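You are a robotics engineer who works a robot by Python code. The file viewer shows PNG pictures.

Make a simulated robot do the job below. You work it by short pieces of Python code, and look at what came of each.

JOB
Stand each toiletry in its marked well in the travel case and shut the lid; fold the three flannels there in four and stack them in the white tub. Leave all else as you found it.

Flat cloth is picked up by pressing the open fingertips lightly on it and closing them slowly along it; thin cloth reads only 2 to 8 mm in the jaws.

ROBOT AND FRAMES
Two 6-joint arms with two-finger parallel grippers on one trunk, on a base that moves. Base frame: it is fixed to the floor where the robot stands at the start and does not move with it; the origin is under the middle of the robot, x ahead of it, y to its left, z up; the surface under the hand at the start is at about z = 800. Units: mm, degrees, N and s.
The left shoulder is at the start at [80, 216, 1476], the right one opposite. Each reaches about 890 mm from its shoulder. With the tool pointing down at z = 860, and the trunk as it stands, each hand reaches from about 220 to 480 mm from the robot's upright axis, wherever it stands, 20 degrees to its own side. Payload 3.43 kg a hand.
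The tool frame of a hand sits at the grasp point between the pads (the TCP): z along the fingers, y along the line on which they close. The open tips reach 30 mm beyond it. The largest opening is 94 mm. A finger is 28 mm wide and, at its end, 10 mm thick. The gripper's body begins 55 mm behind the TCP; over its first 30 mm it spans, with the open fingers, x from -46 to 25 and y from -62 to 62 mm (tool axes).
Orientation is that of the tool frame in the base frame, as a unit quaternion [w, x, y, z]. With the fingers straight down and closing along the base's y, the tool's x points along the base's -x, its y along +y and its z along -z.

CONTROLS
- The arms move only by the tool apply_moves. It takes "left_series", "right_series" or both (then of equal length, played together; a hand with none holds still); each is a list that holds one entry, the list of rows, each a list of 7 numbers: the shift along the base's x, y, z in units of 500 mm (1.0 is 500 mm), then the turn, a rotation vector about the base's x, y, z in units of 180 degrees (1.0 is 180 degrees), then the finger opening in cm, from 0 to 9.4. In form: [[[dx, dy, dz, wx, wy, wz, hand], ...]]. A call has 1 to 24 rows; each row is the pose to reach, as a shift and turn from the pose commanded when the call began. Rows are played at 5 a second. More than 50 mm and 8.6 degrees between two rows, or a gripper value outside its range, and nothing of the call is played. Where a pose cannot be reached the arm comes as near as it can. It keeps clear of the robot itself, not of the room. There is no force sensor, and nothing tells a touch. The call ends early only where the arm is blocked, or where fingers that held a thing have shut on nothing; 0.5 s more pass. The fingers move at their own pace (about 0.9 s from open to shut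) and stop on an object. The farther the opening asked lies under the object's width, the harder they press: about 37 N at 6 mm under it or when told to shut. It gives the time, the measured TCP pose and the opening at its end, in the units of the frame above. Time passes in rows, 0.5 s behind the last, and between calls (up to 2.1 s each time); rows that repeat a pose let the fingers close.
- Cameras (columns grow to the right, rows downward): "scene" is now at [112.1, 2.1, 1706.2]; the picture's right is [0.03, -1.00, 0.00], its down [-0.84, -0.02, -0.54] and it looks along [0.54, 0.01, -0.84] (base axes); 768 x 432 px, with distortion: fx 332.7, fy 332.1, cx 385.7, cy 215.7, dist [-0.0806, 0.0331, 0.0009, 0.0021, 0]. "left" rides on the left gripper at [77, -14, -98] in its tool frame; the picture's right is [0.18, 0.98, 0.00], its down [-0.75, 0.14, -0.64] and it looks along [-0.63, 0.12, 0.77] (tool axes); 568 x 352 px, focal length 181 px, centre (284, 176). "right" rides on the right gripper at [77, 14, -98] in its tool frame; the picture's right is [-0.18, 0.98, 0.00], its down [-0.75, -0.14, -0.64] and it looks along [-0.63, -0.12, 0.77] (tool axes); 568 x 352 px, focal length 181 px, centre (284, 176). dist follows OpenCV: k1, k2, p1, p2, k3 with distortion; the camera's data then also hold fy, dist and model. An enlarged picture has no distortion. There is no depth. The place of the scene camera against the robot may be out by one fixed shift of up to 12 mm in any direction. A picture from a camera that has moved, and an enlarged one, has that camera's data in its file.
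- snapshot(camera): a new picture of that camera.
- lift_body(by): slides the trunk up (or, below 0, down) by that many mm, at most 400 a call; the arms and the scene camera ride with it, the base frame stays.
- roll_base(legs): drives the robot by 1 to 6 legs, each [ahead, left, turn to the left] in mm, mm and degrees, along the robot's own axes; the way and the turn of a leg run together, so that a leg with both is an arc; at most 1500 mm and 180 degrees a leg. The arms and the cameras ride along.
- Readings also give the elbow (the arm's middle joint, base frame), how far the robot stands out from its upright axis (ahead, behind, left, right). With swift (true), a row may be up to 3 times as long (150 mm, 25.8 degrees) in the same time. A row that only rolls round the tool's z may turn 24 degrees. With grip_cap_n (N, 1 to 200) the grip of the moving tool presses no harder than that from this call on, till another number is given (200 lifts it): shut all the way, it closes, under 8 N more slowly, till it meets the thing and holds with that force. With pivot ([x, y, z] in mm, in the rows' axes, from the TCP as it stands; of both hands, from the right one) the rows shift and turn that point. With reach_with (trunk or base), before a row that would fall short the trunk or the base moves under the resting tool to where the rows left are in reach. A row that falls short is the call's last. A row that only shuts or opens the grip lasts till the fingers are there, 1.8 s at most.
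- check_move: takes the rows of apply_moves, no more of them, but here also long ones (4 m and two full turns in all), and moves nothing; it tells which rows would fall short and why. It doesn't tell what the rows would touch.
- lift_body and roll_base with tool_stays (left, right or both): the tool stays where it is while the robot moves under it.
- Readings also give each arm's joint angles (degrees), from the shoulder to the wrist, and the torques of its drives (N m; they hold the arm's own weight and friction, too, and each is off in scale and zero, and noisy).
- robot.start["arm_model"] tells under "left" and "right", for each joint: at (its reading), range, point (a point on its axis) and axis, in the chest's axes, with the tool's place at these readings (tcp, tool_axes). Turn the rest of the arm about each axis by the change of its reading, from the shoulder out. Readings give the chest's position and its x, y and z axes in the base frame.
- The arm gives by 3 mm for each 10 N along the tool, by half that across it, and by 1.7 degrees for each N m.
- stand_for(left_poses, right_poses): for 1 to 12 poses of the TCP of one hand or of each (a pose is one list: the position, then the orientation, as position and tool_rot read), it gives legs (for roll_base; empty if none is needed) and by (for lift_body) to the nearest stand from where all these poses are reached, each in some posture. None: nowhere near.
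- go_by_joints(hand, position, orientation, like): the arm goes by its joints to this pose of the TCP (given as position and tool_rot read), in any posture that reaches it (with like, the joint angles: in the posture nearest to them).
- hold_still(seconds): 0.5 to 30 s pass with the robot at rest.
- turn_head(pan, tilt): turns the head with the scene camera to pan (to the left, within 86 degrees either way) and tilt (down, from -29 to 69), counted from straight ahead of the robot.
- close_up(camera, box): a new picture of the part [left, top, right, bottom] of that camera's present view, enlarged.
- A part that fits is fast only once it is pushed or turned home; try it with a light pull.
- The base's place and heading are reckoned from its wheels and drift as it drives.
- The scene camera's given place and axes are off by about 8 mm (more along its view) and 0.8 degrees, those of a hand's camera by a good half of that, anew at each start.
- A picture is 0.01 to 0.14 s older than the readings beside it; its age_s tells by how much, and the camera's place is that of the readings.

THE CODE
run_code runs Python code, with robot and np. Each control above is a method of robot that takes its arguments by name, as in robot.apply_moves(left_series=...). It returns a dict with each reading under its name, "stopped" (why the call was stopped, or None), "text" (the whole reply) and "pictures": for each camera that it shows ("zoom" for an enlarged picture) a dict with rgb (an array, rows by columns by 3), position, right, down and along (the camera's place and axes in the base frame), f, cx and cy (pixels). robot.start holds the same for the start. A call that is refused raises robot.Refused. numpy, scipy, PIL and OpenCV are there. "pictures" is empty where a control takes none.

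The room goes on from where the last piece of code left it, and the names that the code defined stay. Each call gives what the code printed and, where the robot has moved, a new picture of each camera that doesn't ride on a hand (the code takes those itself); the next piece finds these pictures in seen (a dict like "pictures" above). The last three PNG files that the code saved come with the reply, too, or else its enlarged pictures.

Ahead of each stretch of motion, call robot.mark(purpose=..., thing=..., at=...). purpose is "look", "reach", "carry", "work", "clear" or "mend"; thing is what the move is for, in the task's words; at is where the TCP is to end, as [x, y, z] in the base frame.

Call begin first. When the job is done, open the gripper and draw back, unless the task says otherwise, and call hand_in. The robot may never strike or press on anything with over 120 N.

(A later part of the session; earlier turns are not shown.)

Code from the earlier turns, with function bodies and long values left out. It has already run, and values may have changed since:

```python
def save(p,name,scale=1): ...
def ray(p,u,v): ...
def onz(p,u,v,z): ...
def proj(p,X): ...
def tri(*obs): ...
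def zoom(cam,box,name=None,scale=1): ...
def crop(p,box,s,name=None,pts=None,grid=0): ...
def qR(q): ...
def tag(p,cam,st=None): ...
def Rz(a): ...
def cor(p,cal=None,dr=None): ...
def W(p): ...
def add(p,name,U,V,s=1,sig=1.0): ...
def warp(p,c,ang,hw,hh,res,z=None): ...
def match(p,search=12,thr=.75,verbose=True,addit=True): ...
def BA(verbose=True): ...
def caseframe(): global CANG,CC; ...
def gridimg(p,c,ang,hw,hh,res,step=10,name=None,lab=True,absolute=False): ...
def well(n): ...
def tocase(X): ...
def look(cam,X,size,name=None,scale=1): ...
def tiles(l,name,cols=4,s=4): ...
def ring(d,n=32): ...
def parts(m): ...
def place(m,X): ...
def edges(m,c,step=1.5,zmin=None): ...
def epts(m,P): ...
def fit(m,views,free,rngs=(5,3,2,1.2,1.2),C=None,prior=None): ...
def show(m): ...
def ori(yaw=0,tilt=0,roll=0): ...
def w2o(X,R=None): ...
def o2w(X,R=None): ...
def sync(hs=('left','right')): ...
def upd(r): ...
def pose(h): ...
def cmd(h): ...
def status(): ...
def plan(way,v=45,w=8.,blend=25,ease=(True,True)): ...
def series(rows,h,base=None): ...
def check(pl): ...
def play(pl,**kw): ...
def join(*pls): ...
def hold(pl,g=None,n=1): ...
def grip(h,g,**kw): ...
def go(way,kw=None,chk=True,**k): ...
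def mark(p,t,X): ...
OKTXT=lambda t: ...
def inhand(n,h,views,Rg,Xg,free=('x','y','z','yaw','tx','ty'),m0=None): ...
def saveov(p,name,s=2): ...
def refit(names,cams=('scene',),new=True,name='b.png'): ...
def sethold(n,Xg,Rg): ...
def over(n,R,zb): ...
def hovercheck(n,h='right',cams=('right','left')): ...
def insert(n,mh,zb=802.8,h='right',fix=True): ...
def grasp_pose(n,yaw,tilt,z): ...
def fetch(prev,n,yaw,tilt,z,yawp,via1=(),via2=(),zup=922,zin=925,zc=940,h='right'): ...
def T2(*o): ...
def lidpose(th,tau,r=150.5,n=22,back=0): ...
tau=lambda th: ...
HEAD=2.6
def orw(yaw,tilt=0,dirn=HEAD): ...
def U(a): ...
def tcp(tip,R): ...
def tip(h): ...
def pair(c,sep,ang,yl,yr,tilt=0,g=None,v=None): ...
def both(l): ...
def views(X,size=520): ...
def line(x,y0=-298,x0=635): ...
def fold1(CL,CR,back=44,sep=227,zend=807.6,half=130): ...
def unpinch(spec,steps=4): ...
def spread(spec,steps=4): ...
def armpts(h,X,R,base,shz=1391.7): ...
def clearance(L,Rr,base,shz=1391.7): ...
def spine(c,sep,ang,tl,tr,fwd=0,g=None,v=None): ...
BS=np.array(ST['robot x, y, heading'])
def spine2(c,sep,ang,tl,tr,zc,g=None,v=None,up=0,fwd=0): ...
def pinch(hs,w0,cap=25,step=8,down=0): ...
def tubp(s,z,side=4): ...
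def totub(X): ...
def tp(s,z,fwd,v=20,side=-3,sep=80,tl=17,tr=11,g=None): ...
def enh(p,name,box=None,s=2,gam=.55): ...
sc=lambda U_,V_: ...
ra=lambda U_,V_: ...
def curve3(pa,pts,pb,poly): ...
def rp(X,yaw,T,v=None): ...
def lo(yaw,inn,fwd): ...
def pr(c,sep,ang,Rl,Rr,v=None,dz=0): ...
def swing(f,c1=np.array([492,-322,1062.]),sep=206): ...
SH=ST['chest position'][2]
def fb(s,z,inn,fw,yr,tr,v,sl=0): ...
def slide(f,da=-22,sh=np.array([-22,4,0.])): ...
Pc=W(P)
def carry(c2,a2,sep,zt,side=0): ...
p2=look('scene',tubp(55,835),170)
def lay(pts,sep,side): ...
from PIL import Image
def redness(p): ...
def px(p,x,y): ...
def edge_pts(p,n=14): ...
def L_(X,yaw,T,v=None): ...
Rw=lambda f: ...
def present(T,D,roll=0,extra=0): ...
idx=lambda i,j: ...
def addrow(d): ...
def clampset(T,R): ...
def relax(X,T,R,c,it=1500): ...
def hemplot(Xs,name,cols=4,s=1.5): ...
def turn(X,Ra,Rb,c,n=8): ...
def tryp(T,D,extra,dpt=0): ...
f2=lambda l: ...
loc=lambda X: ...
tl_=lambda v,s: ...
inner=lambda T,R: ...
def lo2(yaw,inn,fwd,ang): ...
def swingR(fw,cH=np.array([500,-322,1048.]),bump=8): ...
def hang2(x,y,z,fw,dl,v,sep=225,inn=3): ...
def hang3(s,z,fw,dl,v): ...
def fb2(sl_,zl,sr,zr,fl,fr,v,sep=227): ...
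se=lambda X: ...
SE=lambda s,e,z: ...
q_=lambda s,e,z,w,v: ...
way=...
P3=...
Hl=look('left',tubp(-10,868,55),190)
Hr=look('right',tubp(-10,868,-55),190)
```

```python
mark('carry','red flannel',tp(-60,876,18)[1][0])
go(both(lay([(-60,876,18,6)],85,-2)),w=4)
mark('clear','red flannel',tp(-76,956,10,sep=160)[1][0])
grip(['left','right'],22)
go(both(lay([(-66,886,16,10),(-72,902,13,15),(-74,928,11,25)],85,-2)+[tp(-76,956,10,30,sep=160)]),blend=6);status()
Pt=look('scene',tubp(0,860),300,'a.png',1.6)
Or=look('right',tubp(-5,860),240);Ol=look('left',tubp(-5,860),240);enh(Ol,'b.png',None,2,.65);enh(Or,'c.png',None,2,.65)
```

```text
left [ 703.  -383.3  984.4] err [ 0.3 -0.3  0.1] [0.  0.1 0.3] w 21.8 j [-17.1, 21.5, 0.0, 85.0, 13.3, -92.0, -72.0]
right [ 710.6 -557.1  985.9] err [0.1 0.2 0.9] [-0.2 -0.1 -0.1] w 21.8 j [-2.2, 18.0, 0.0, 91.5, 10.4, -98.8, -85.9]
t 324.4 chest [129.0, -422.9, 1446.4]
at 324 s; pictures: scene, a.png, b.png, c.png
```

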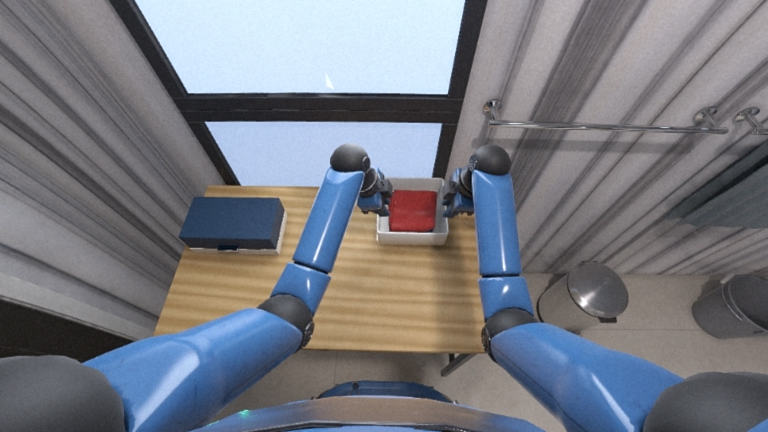

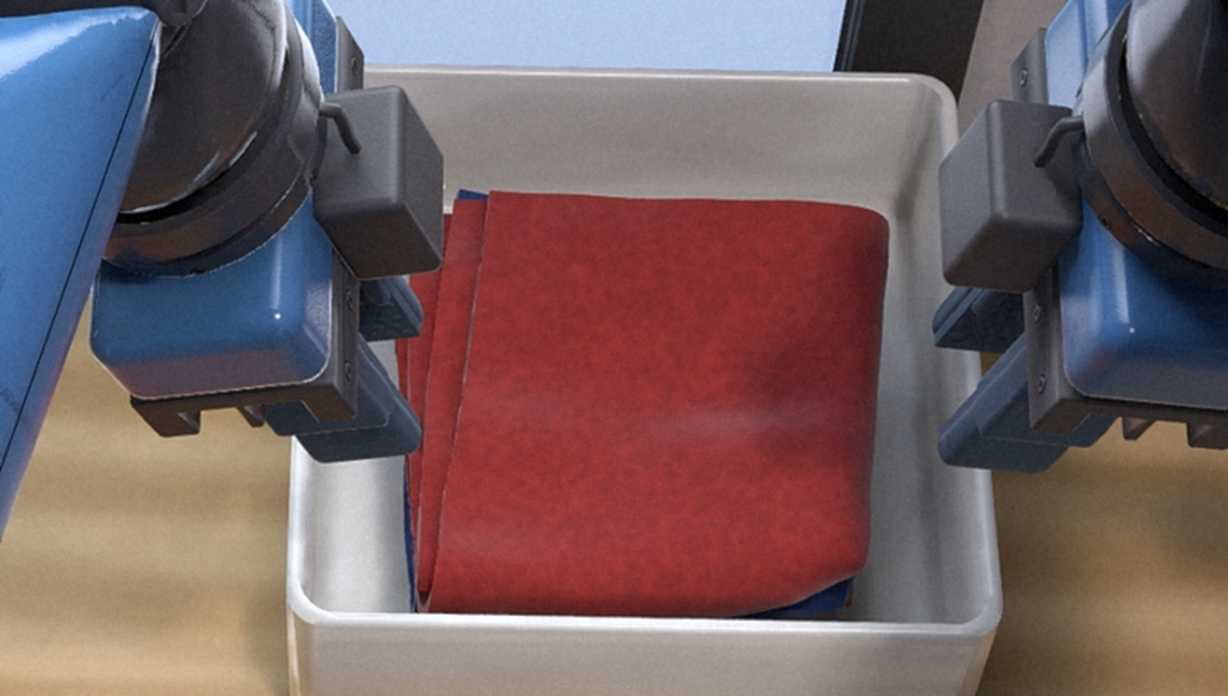

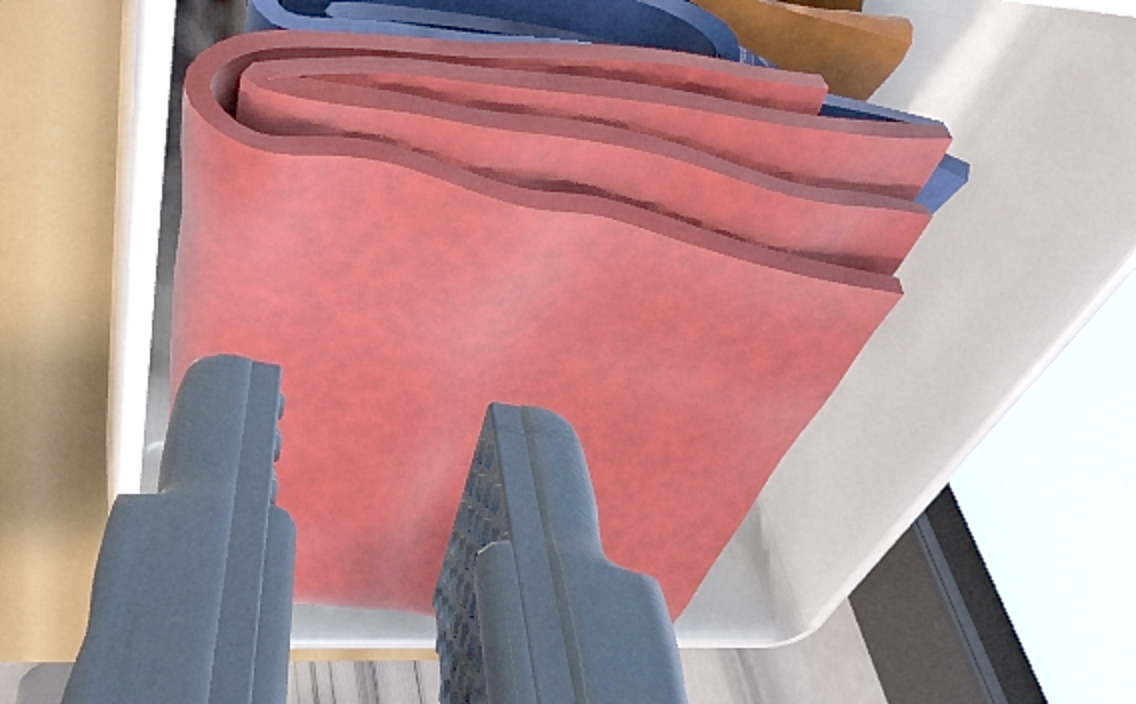

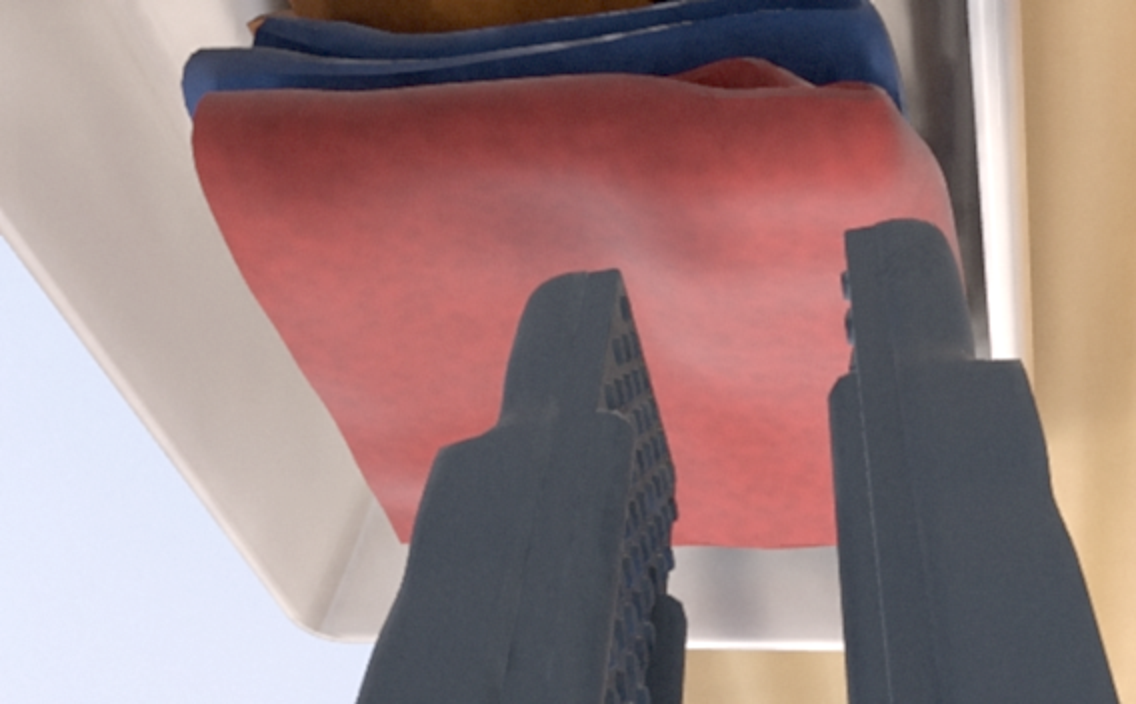

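```python
Zb2=look('left',tubp(25,840,60),120);enh(Zb2,'a.png',None,2.2,.55)
print(Pc['rgb'].shape,'stand' in Pc)
gridimg(Pc,np.array([510,-440,806.]),0,80,70,.15,10,'b.png',absolute=True)
enh(p2,'c.png',None,1.6,.55)
for nm,o in dict(topL=[(Pt,489,192,1.6),(Ol,902,292,2),(Or,402,543,2)],l3=[(Pt,453,200,1.6),(Ol,932,213,2)]).items():
    X,e_=T2(*o);print(nm,totub(X),e_)
```

```text
(435, 768, 3) True
topL [ 44.2  42.8 878.7] [0.6, 0.6, 0.3]
l3 [ 47.1  53.8 869.9] [0.6, 0.6]
at 324 s; pictures: a.png, b.png, c.png
```

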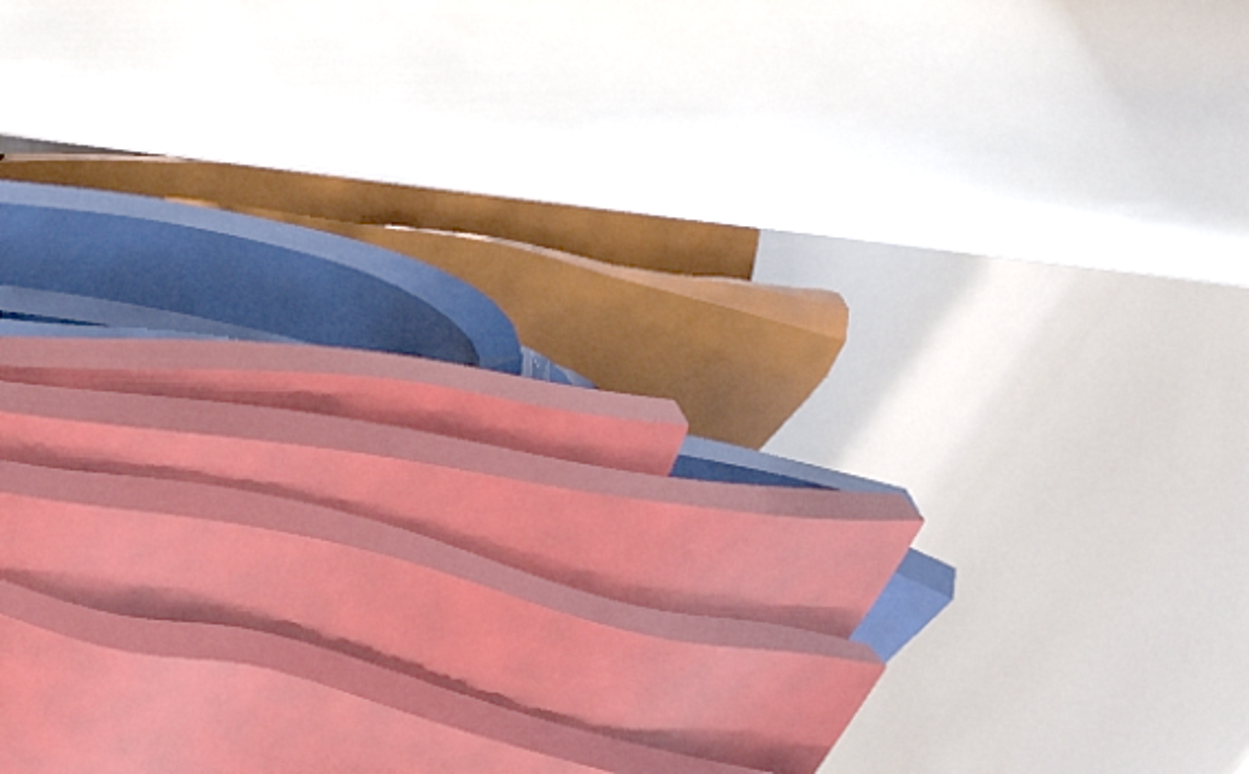

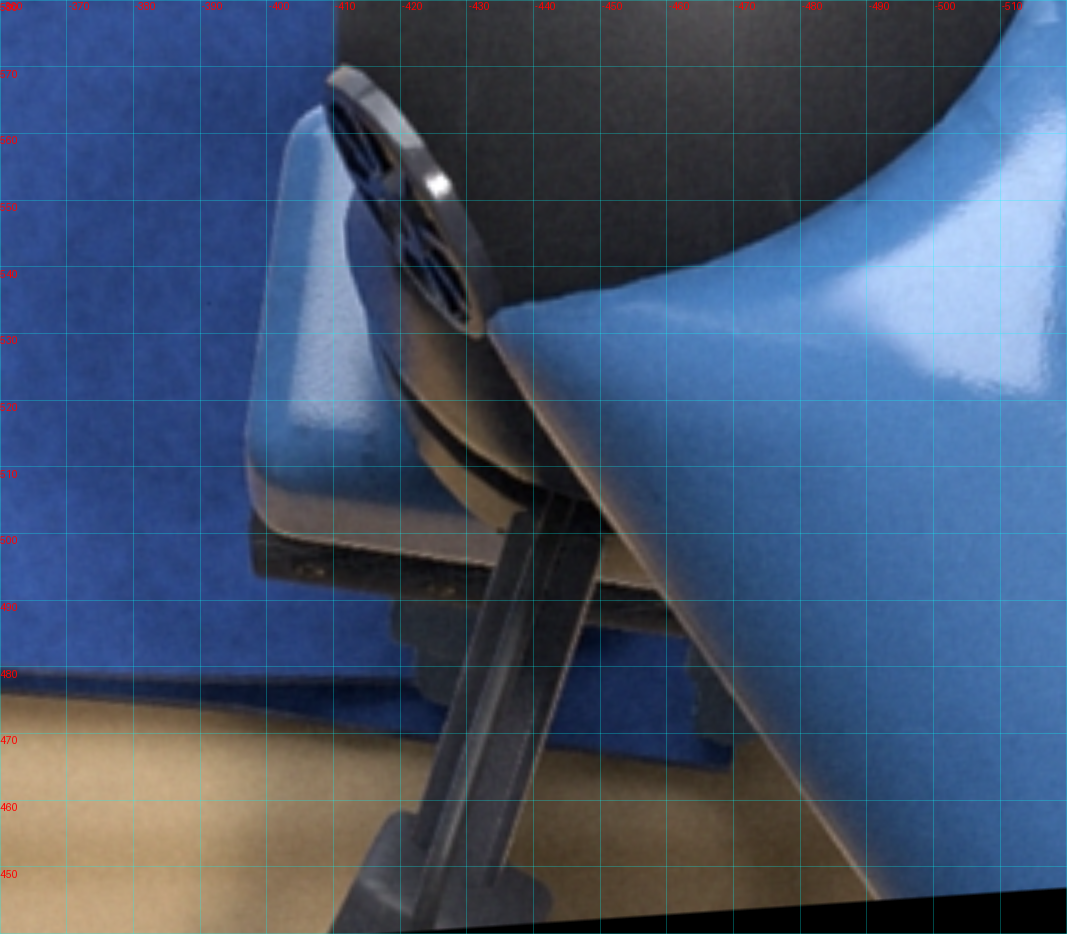

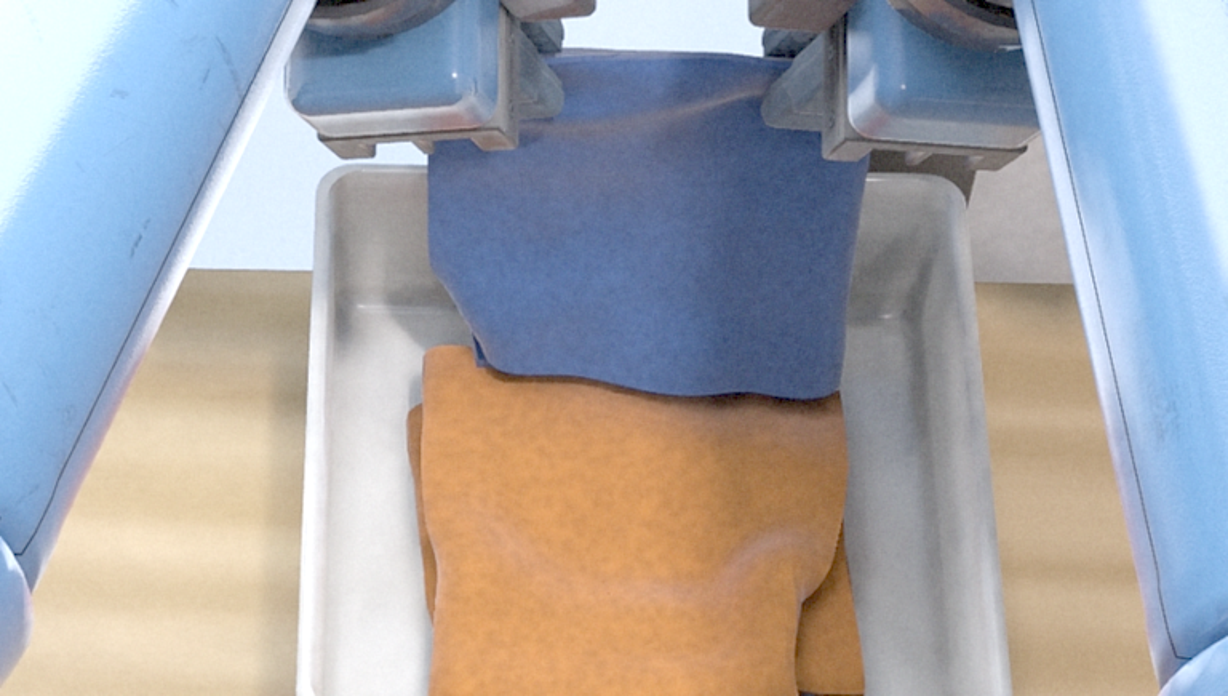

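```python
f2=lambda l,s=2:[(u/s,v/s) for u,v in l]
edgeS=[(489,192),(481,270),(468,360),(452,450),(438,530),(430,595)]
edgeL=[(902,292),(800,274),(700,243),(610,213),(540,207),(470,188),(400,163),(330,152),(270,152),(220,135),(190,105)]
print('left edge of the top layer');[print(totub(q[0]),q[1]) for q in curve3(Ol,f2(edgeL[1:9]),Pt,f2(edgeS,1.6))]
farS=[(489,192),(560,193),(640,198),(720,201),(800,201),(860,207),(886,222)]
farR=[(402,543),(370,485),(330,415),(285,340),(240,265),(205,190),(193,130)]
print('far edge');[print(totub(q[0]),q[1]) for q in curve3(Or,f2(farR),Pt,f2(farS,1.6))]
for n_,(u,v,z) in dict(farR=(888,225,872),nearR=(866,565,872),nearL=(416,606,868),midR=(878,400,872)).items(): print(n_,totub(onz(W(Pt),u/1.6,v/1.6,z)))
print('spine',totub(onz(W(Ol),183/2,100/2,868)),totub(onz(W(Or),958/2,250/2,870)))
print('rim',[totub(onz(W(Pt),u/1.6,v/1.6,870)) for u,v in[(640,70),(640,625),(995,500),(290,520)]])
```

```text
left edge of the top layer
[ 21.   45.3 878.7] 0.1
[  1.2  47.6 875. ] 0.2
[-16.1  49.9 871.6] 0.2
[-29.8  51.6 874. ] 0.1
[-42.7  53.6 872.8] 0.0
[-54.9  55.4 870.3] 0.0
[-67.2  57.1 871. ] 0.1
[-77.2  58.1 873.8] 0.1
far edge
[ 44.9  43.3 878.1] 0.0
[ 51.5  32.7 869.3] 0.0
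[ 49.    7.  871.9] 0.0
[ 39.1 -25.4 884. ] 0.0
[ 42.4 -40.7 880. ] 0.0
[ 58.9 -42.1 857.8] 0.0
[144.8  14.6 744.2] 0.0
farR [ 40.3 -75.9 872. ]
nearR [-77.3 -62.3 872. ]
nearL [-91.1  63.1 868. ]
midR [-22.1 -69.1 872. ]
spine [-91.2  62.  868. ] [-88.4 -27.5 870. ]
rim [array([ 98.8,  -3.4, 870. ]), array([-96.8,   1.1, 870. ]), array([ -53.9, -100.5,  870. ]), array([-65.3,  99. , 870. ])]
at 324 s; pictures: none, as the robot has not moved
```

```python
Rl,Rr=lo(HEAD-90,10,20),lo(HEAD+90,8,20)
way={'left':[(tcp([535,-270,965],Rl),Rl,70)],'right':[(tcp([545,-590,965],Rr),Rr,70)]}
print(clearance(way['left'][0],way['right'][0],BS,SH))
mark('clear','red flannel',way['right'][0][0])
if go(way,v=40):
    status()
    Pt=look('scene',tubp(0,850),330,'a.png',1.6)
    Pk=look('scene',[690,40,860],400,'b.png',1.6)
    r=robot.snapshot(camera='scene');Image.fromarray(r['pictures']['scene']['rgb']).resize((1536,864),Image.LANCZOS).save('c.png')
```

```text
{'gap': 253, 'D': (369, 362), 'j5': (93, 94)}
left [ 524.6 -265.5  992.5] err [-0.  -0.3 -0.3] [ 0.  -0.1  0.4] w 69.8 j [-9.1, -13.5, 0.0, 127.8, 6.6, -92.9, -81.0]
right [ 535.1 -594.5  993.8] err [0.  0.1 0.9] [-0.2 -0.1  0. ] w 70.4 j [0.2, -14.9, 0.0, 129.4, 7.8, -94.3, -89.6]
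t 326.3 chest [128.9, -422.9, 1446.4]
at 326 s; pictures: scene, a.png, b.png, c.png
```

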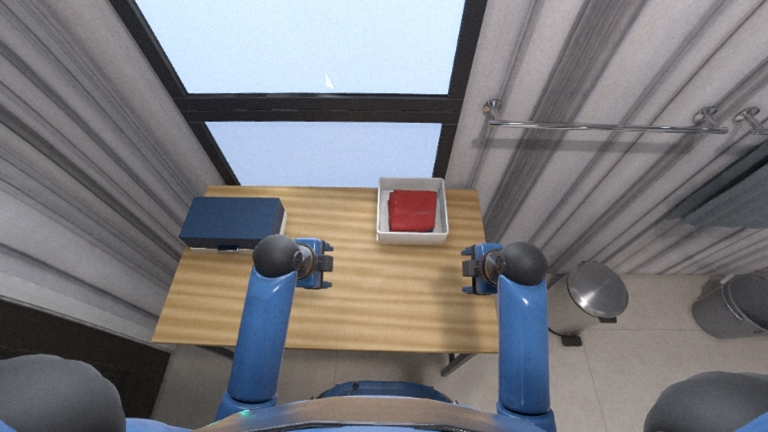

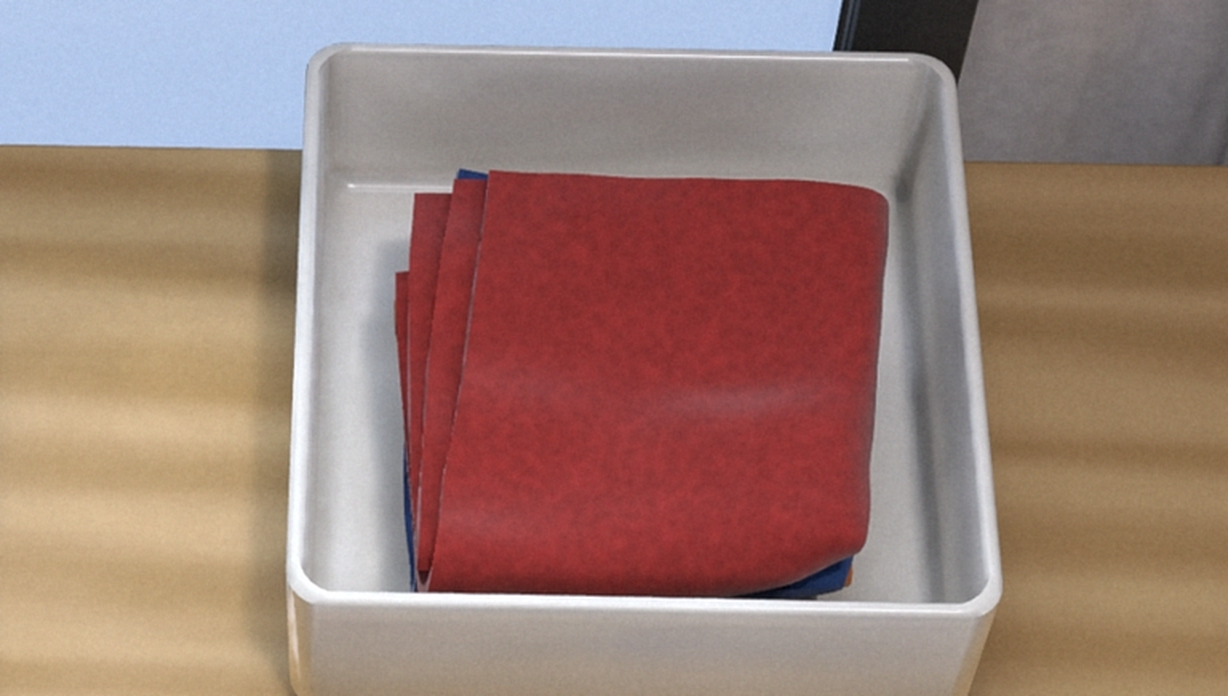

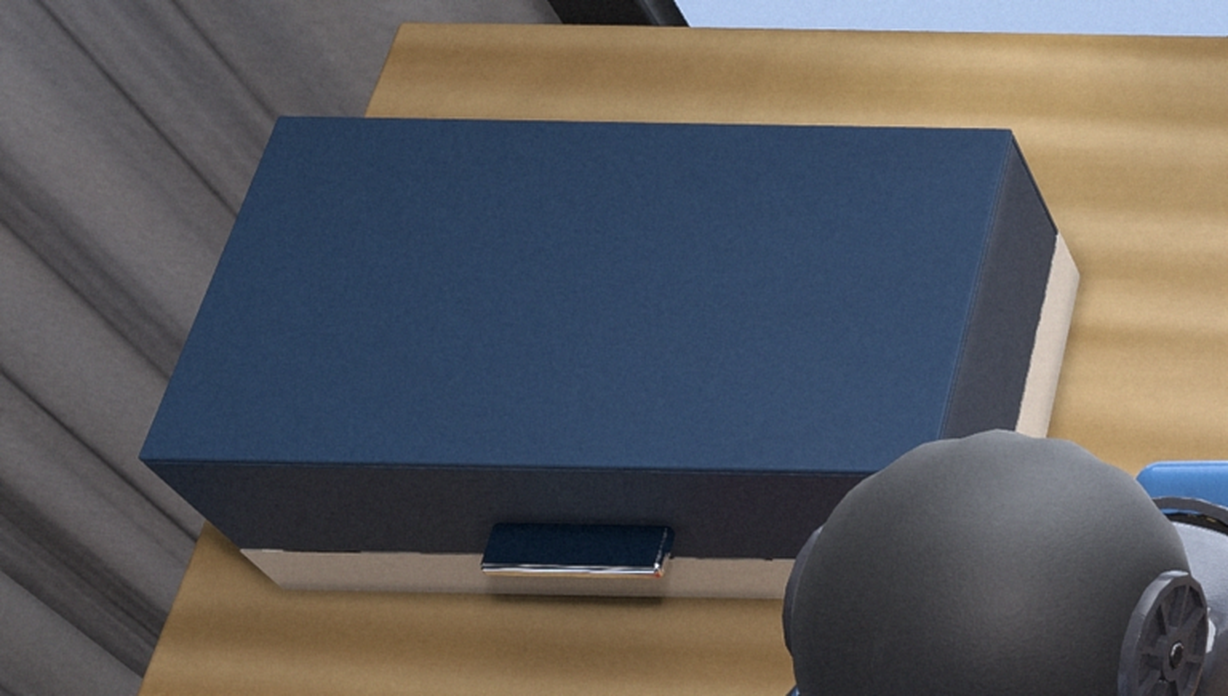

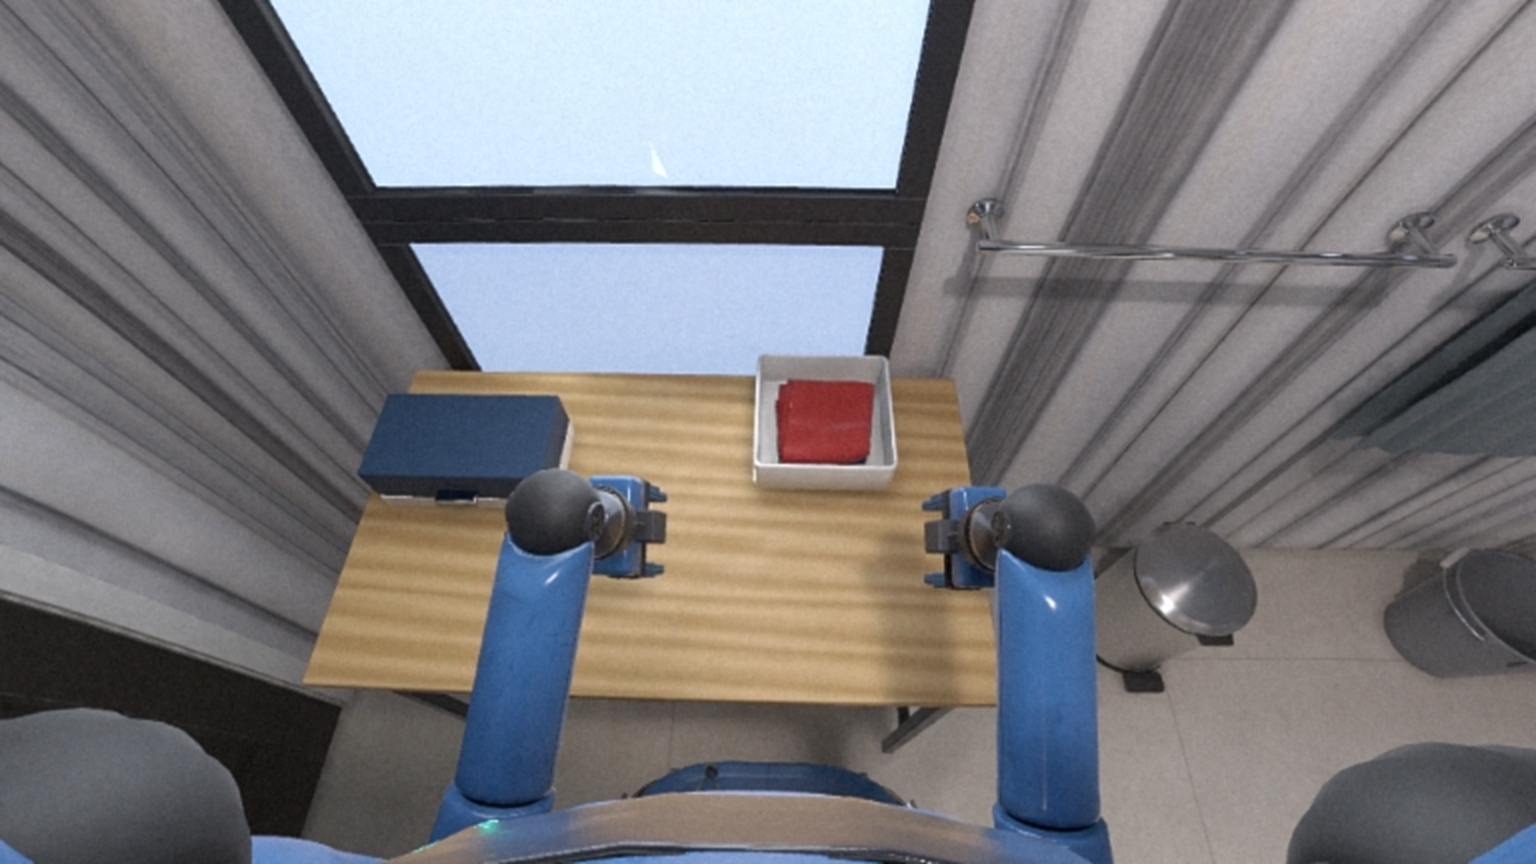

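Request:
hand_in()

```text
Handed in.
```

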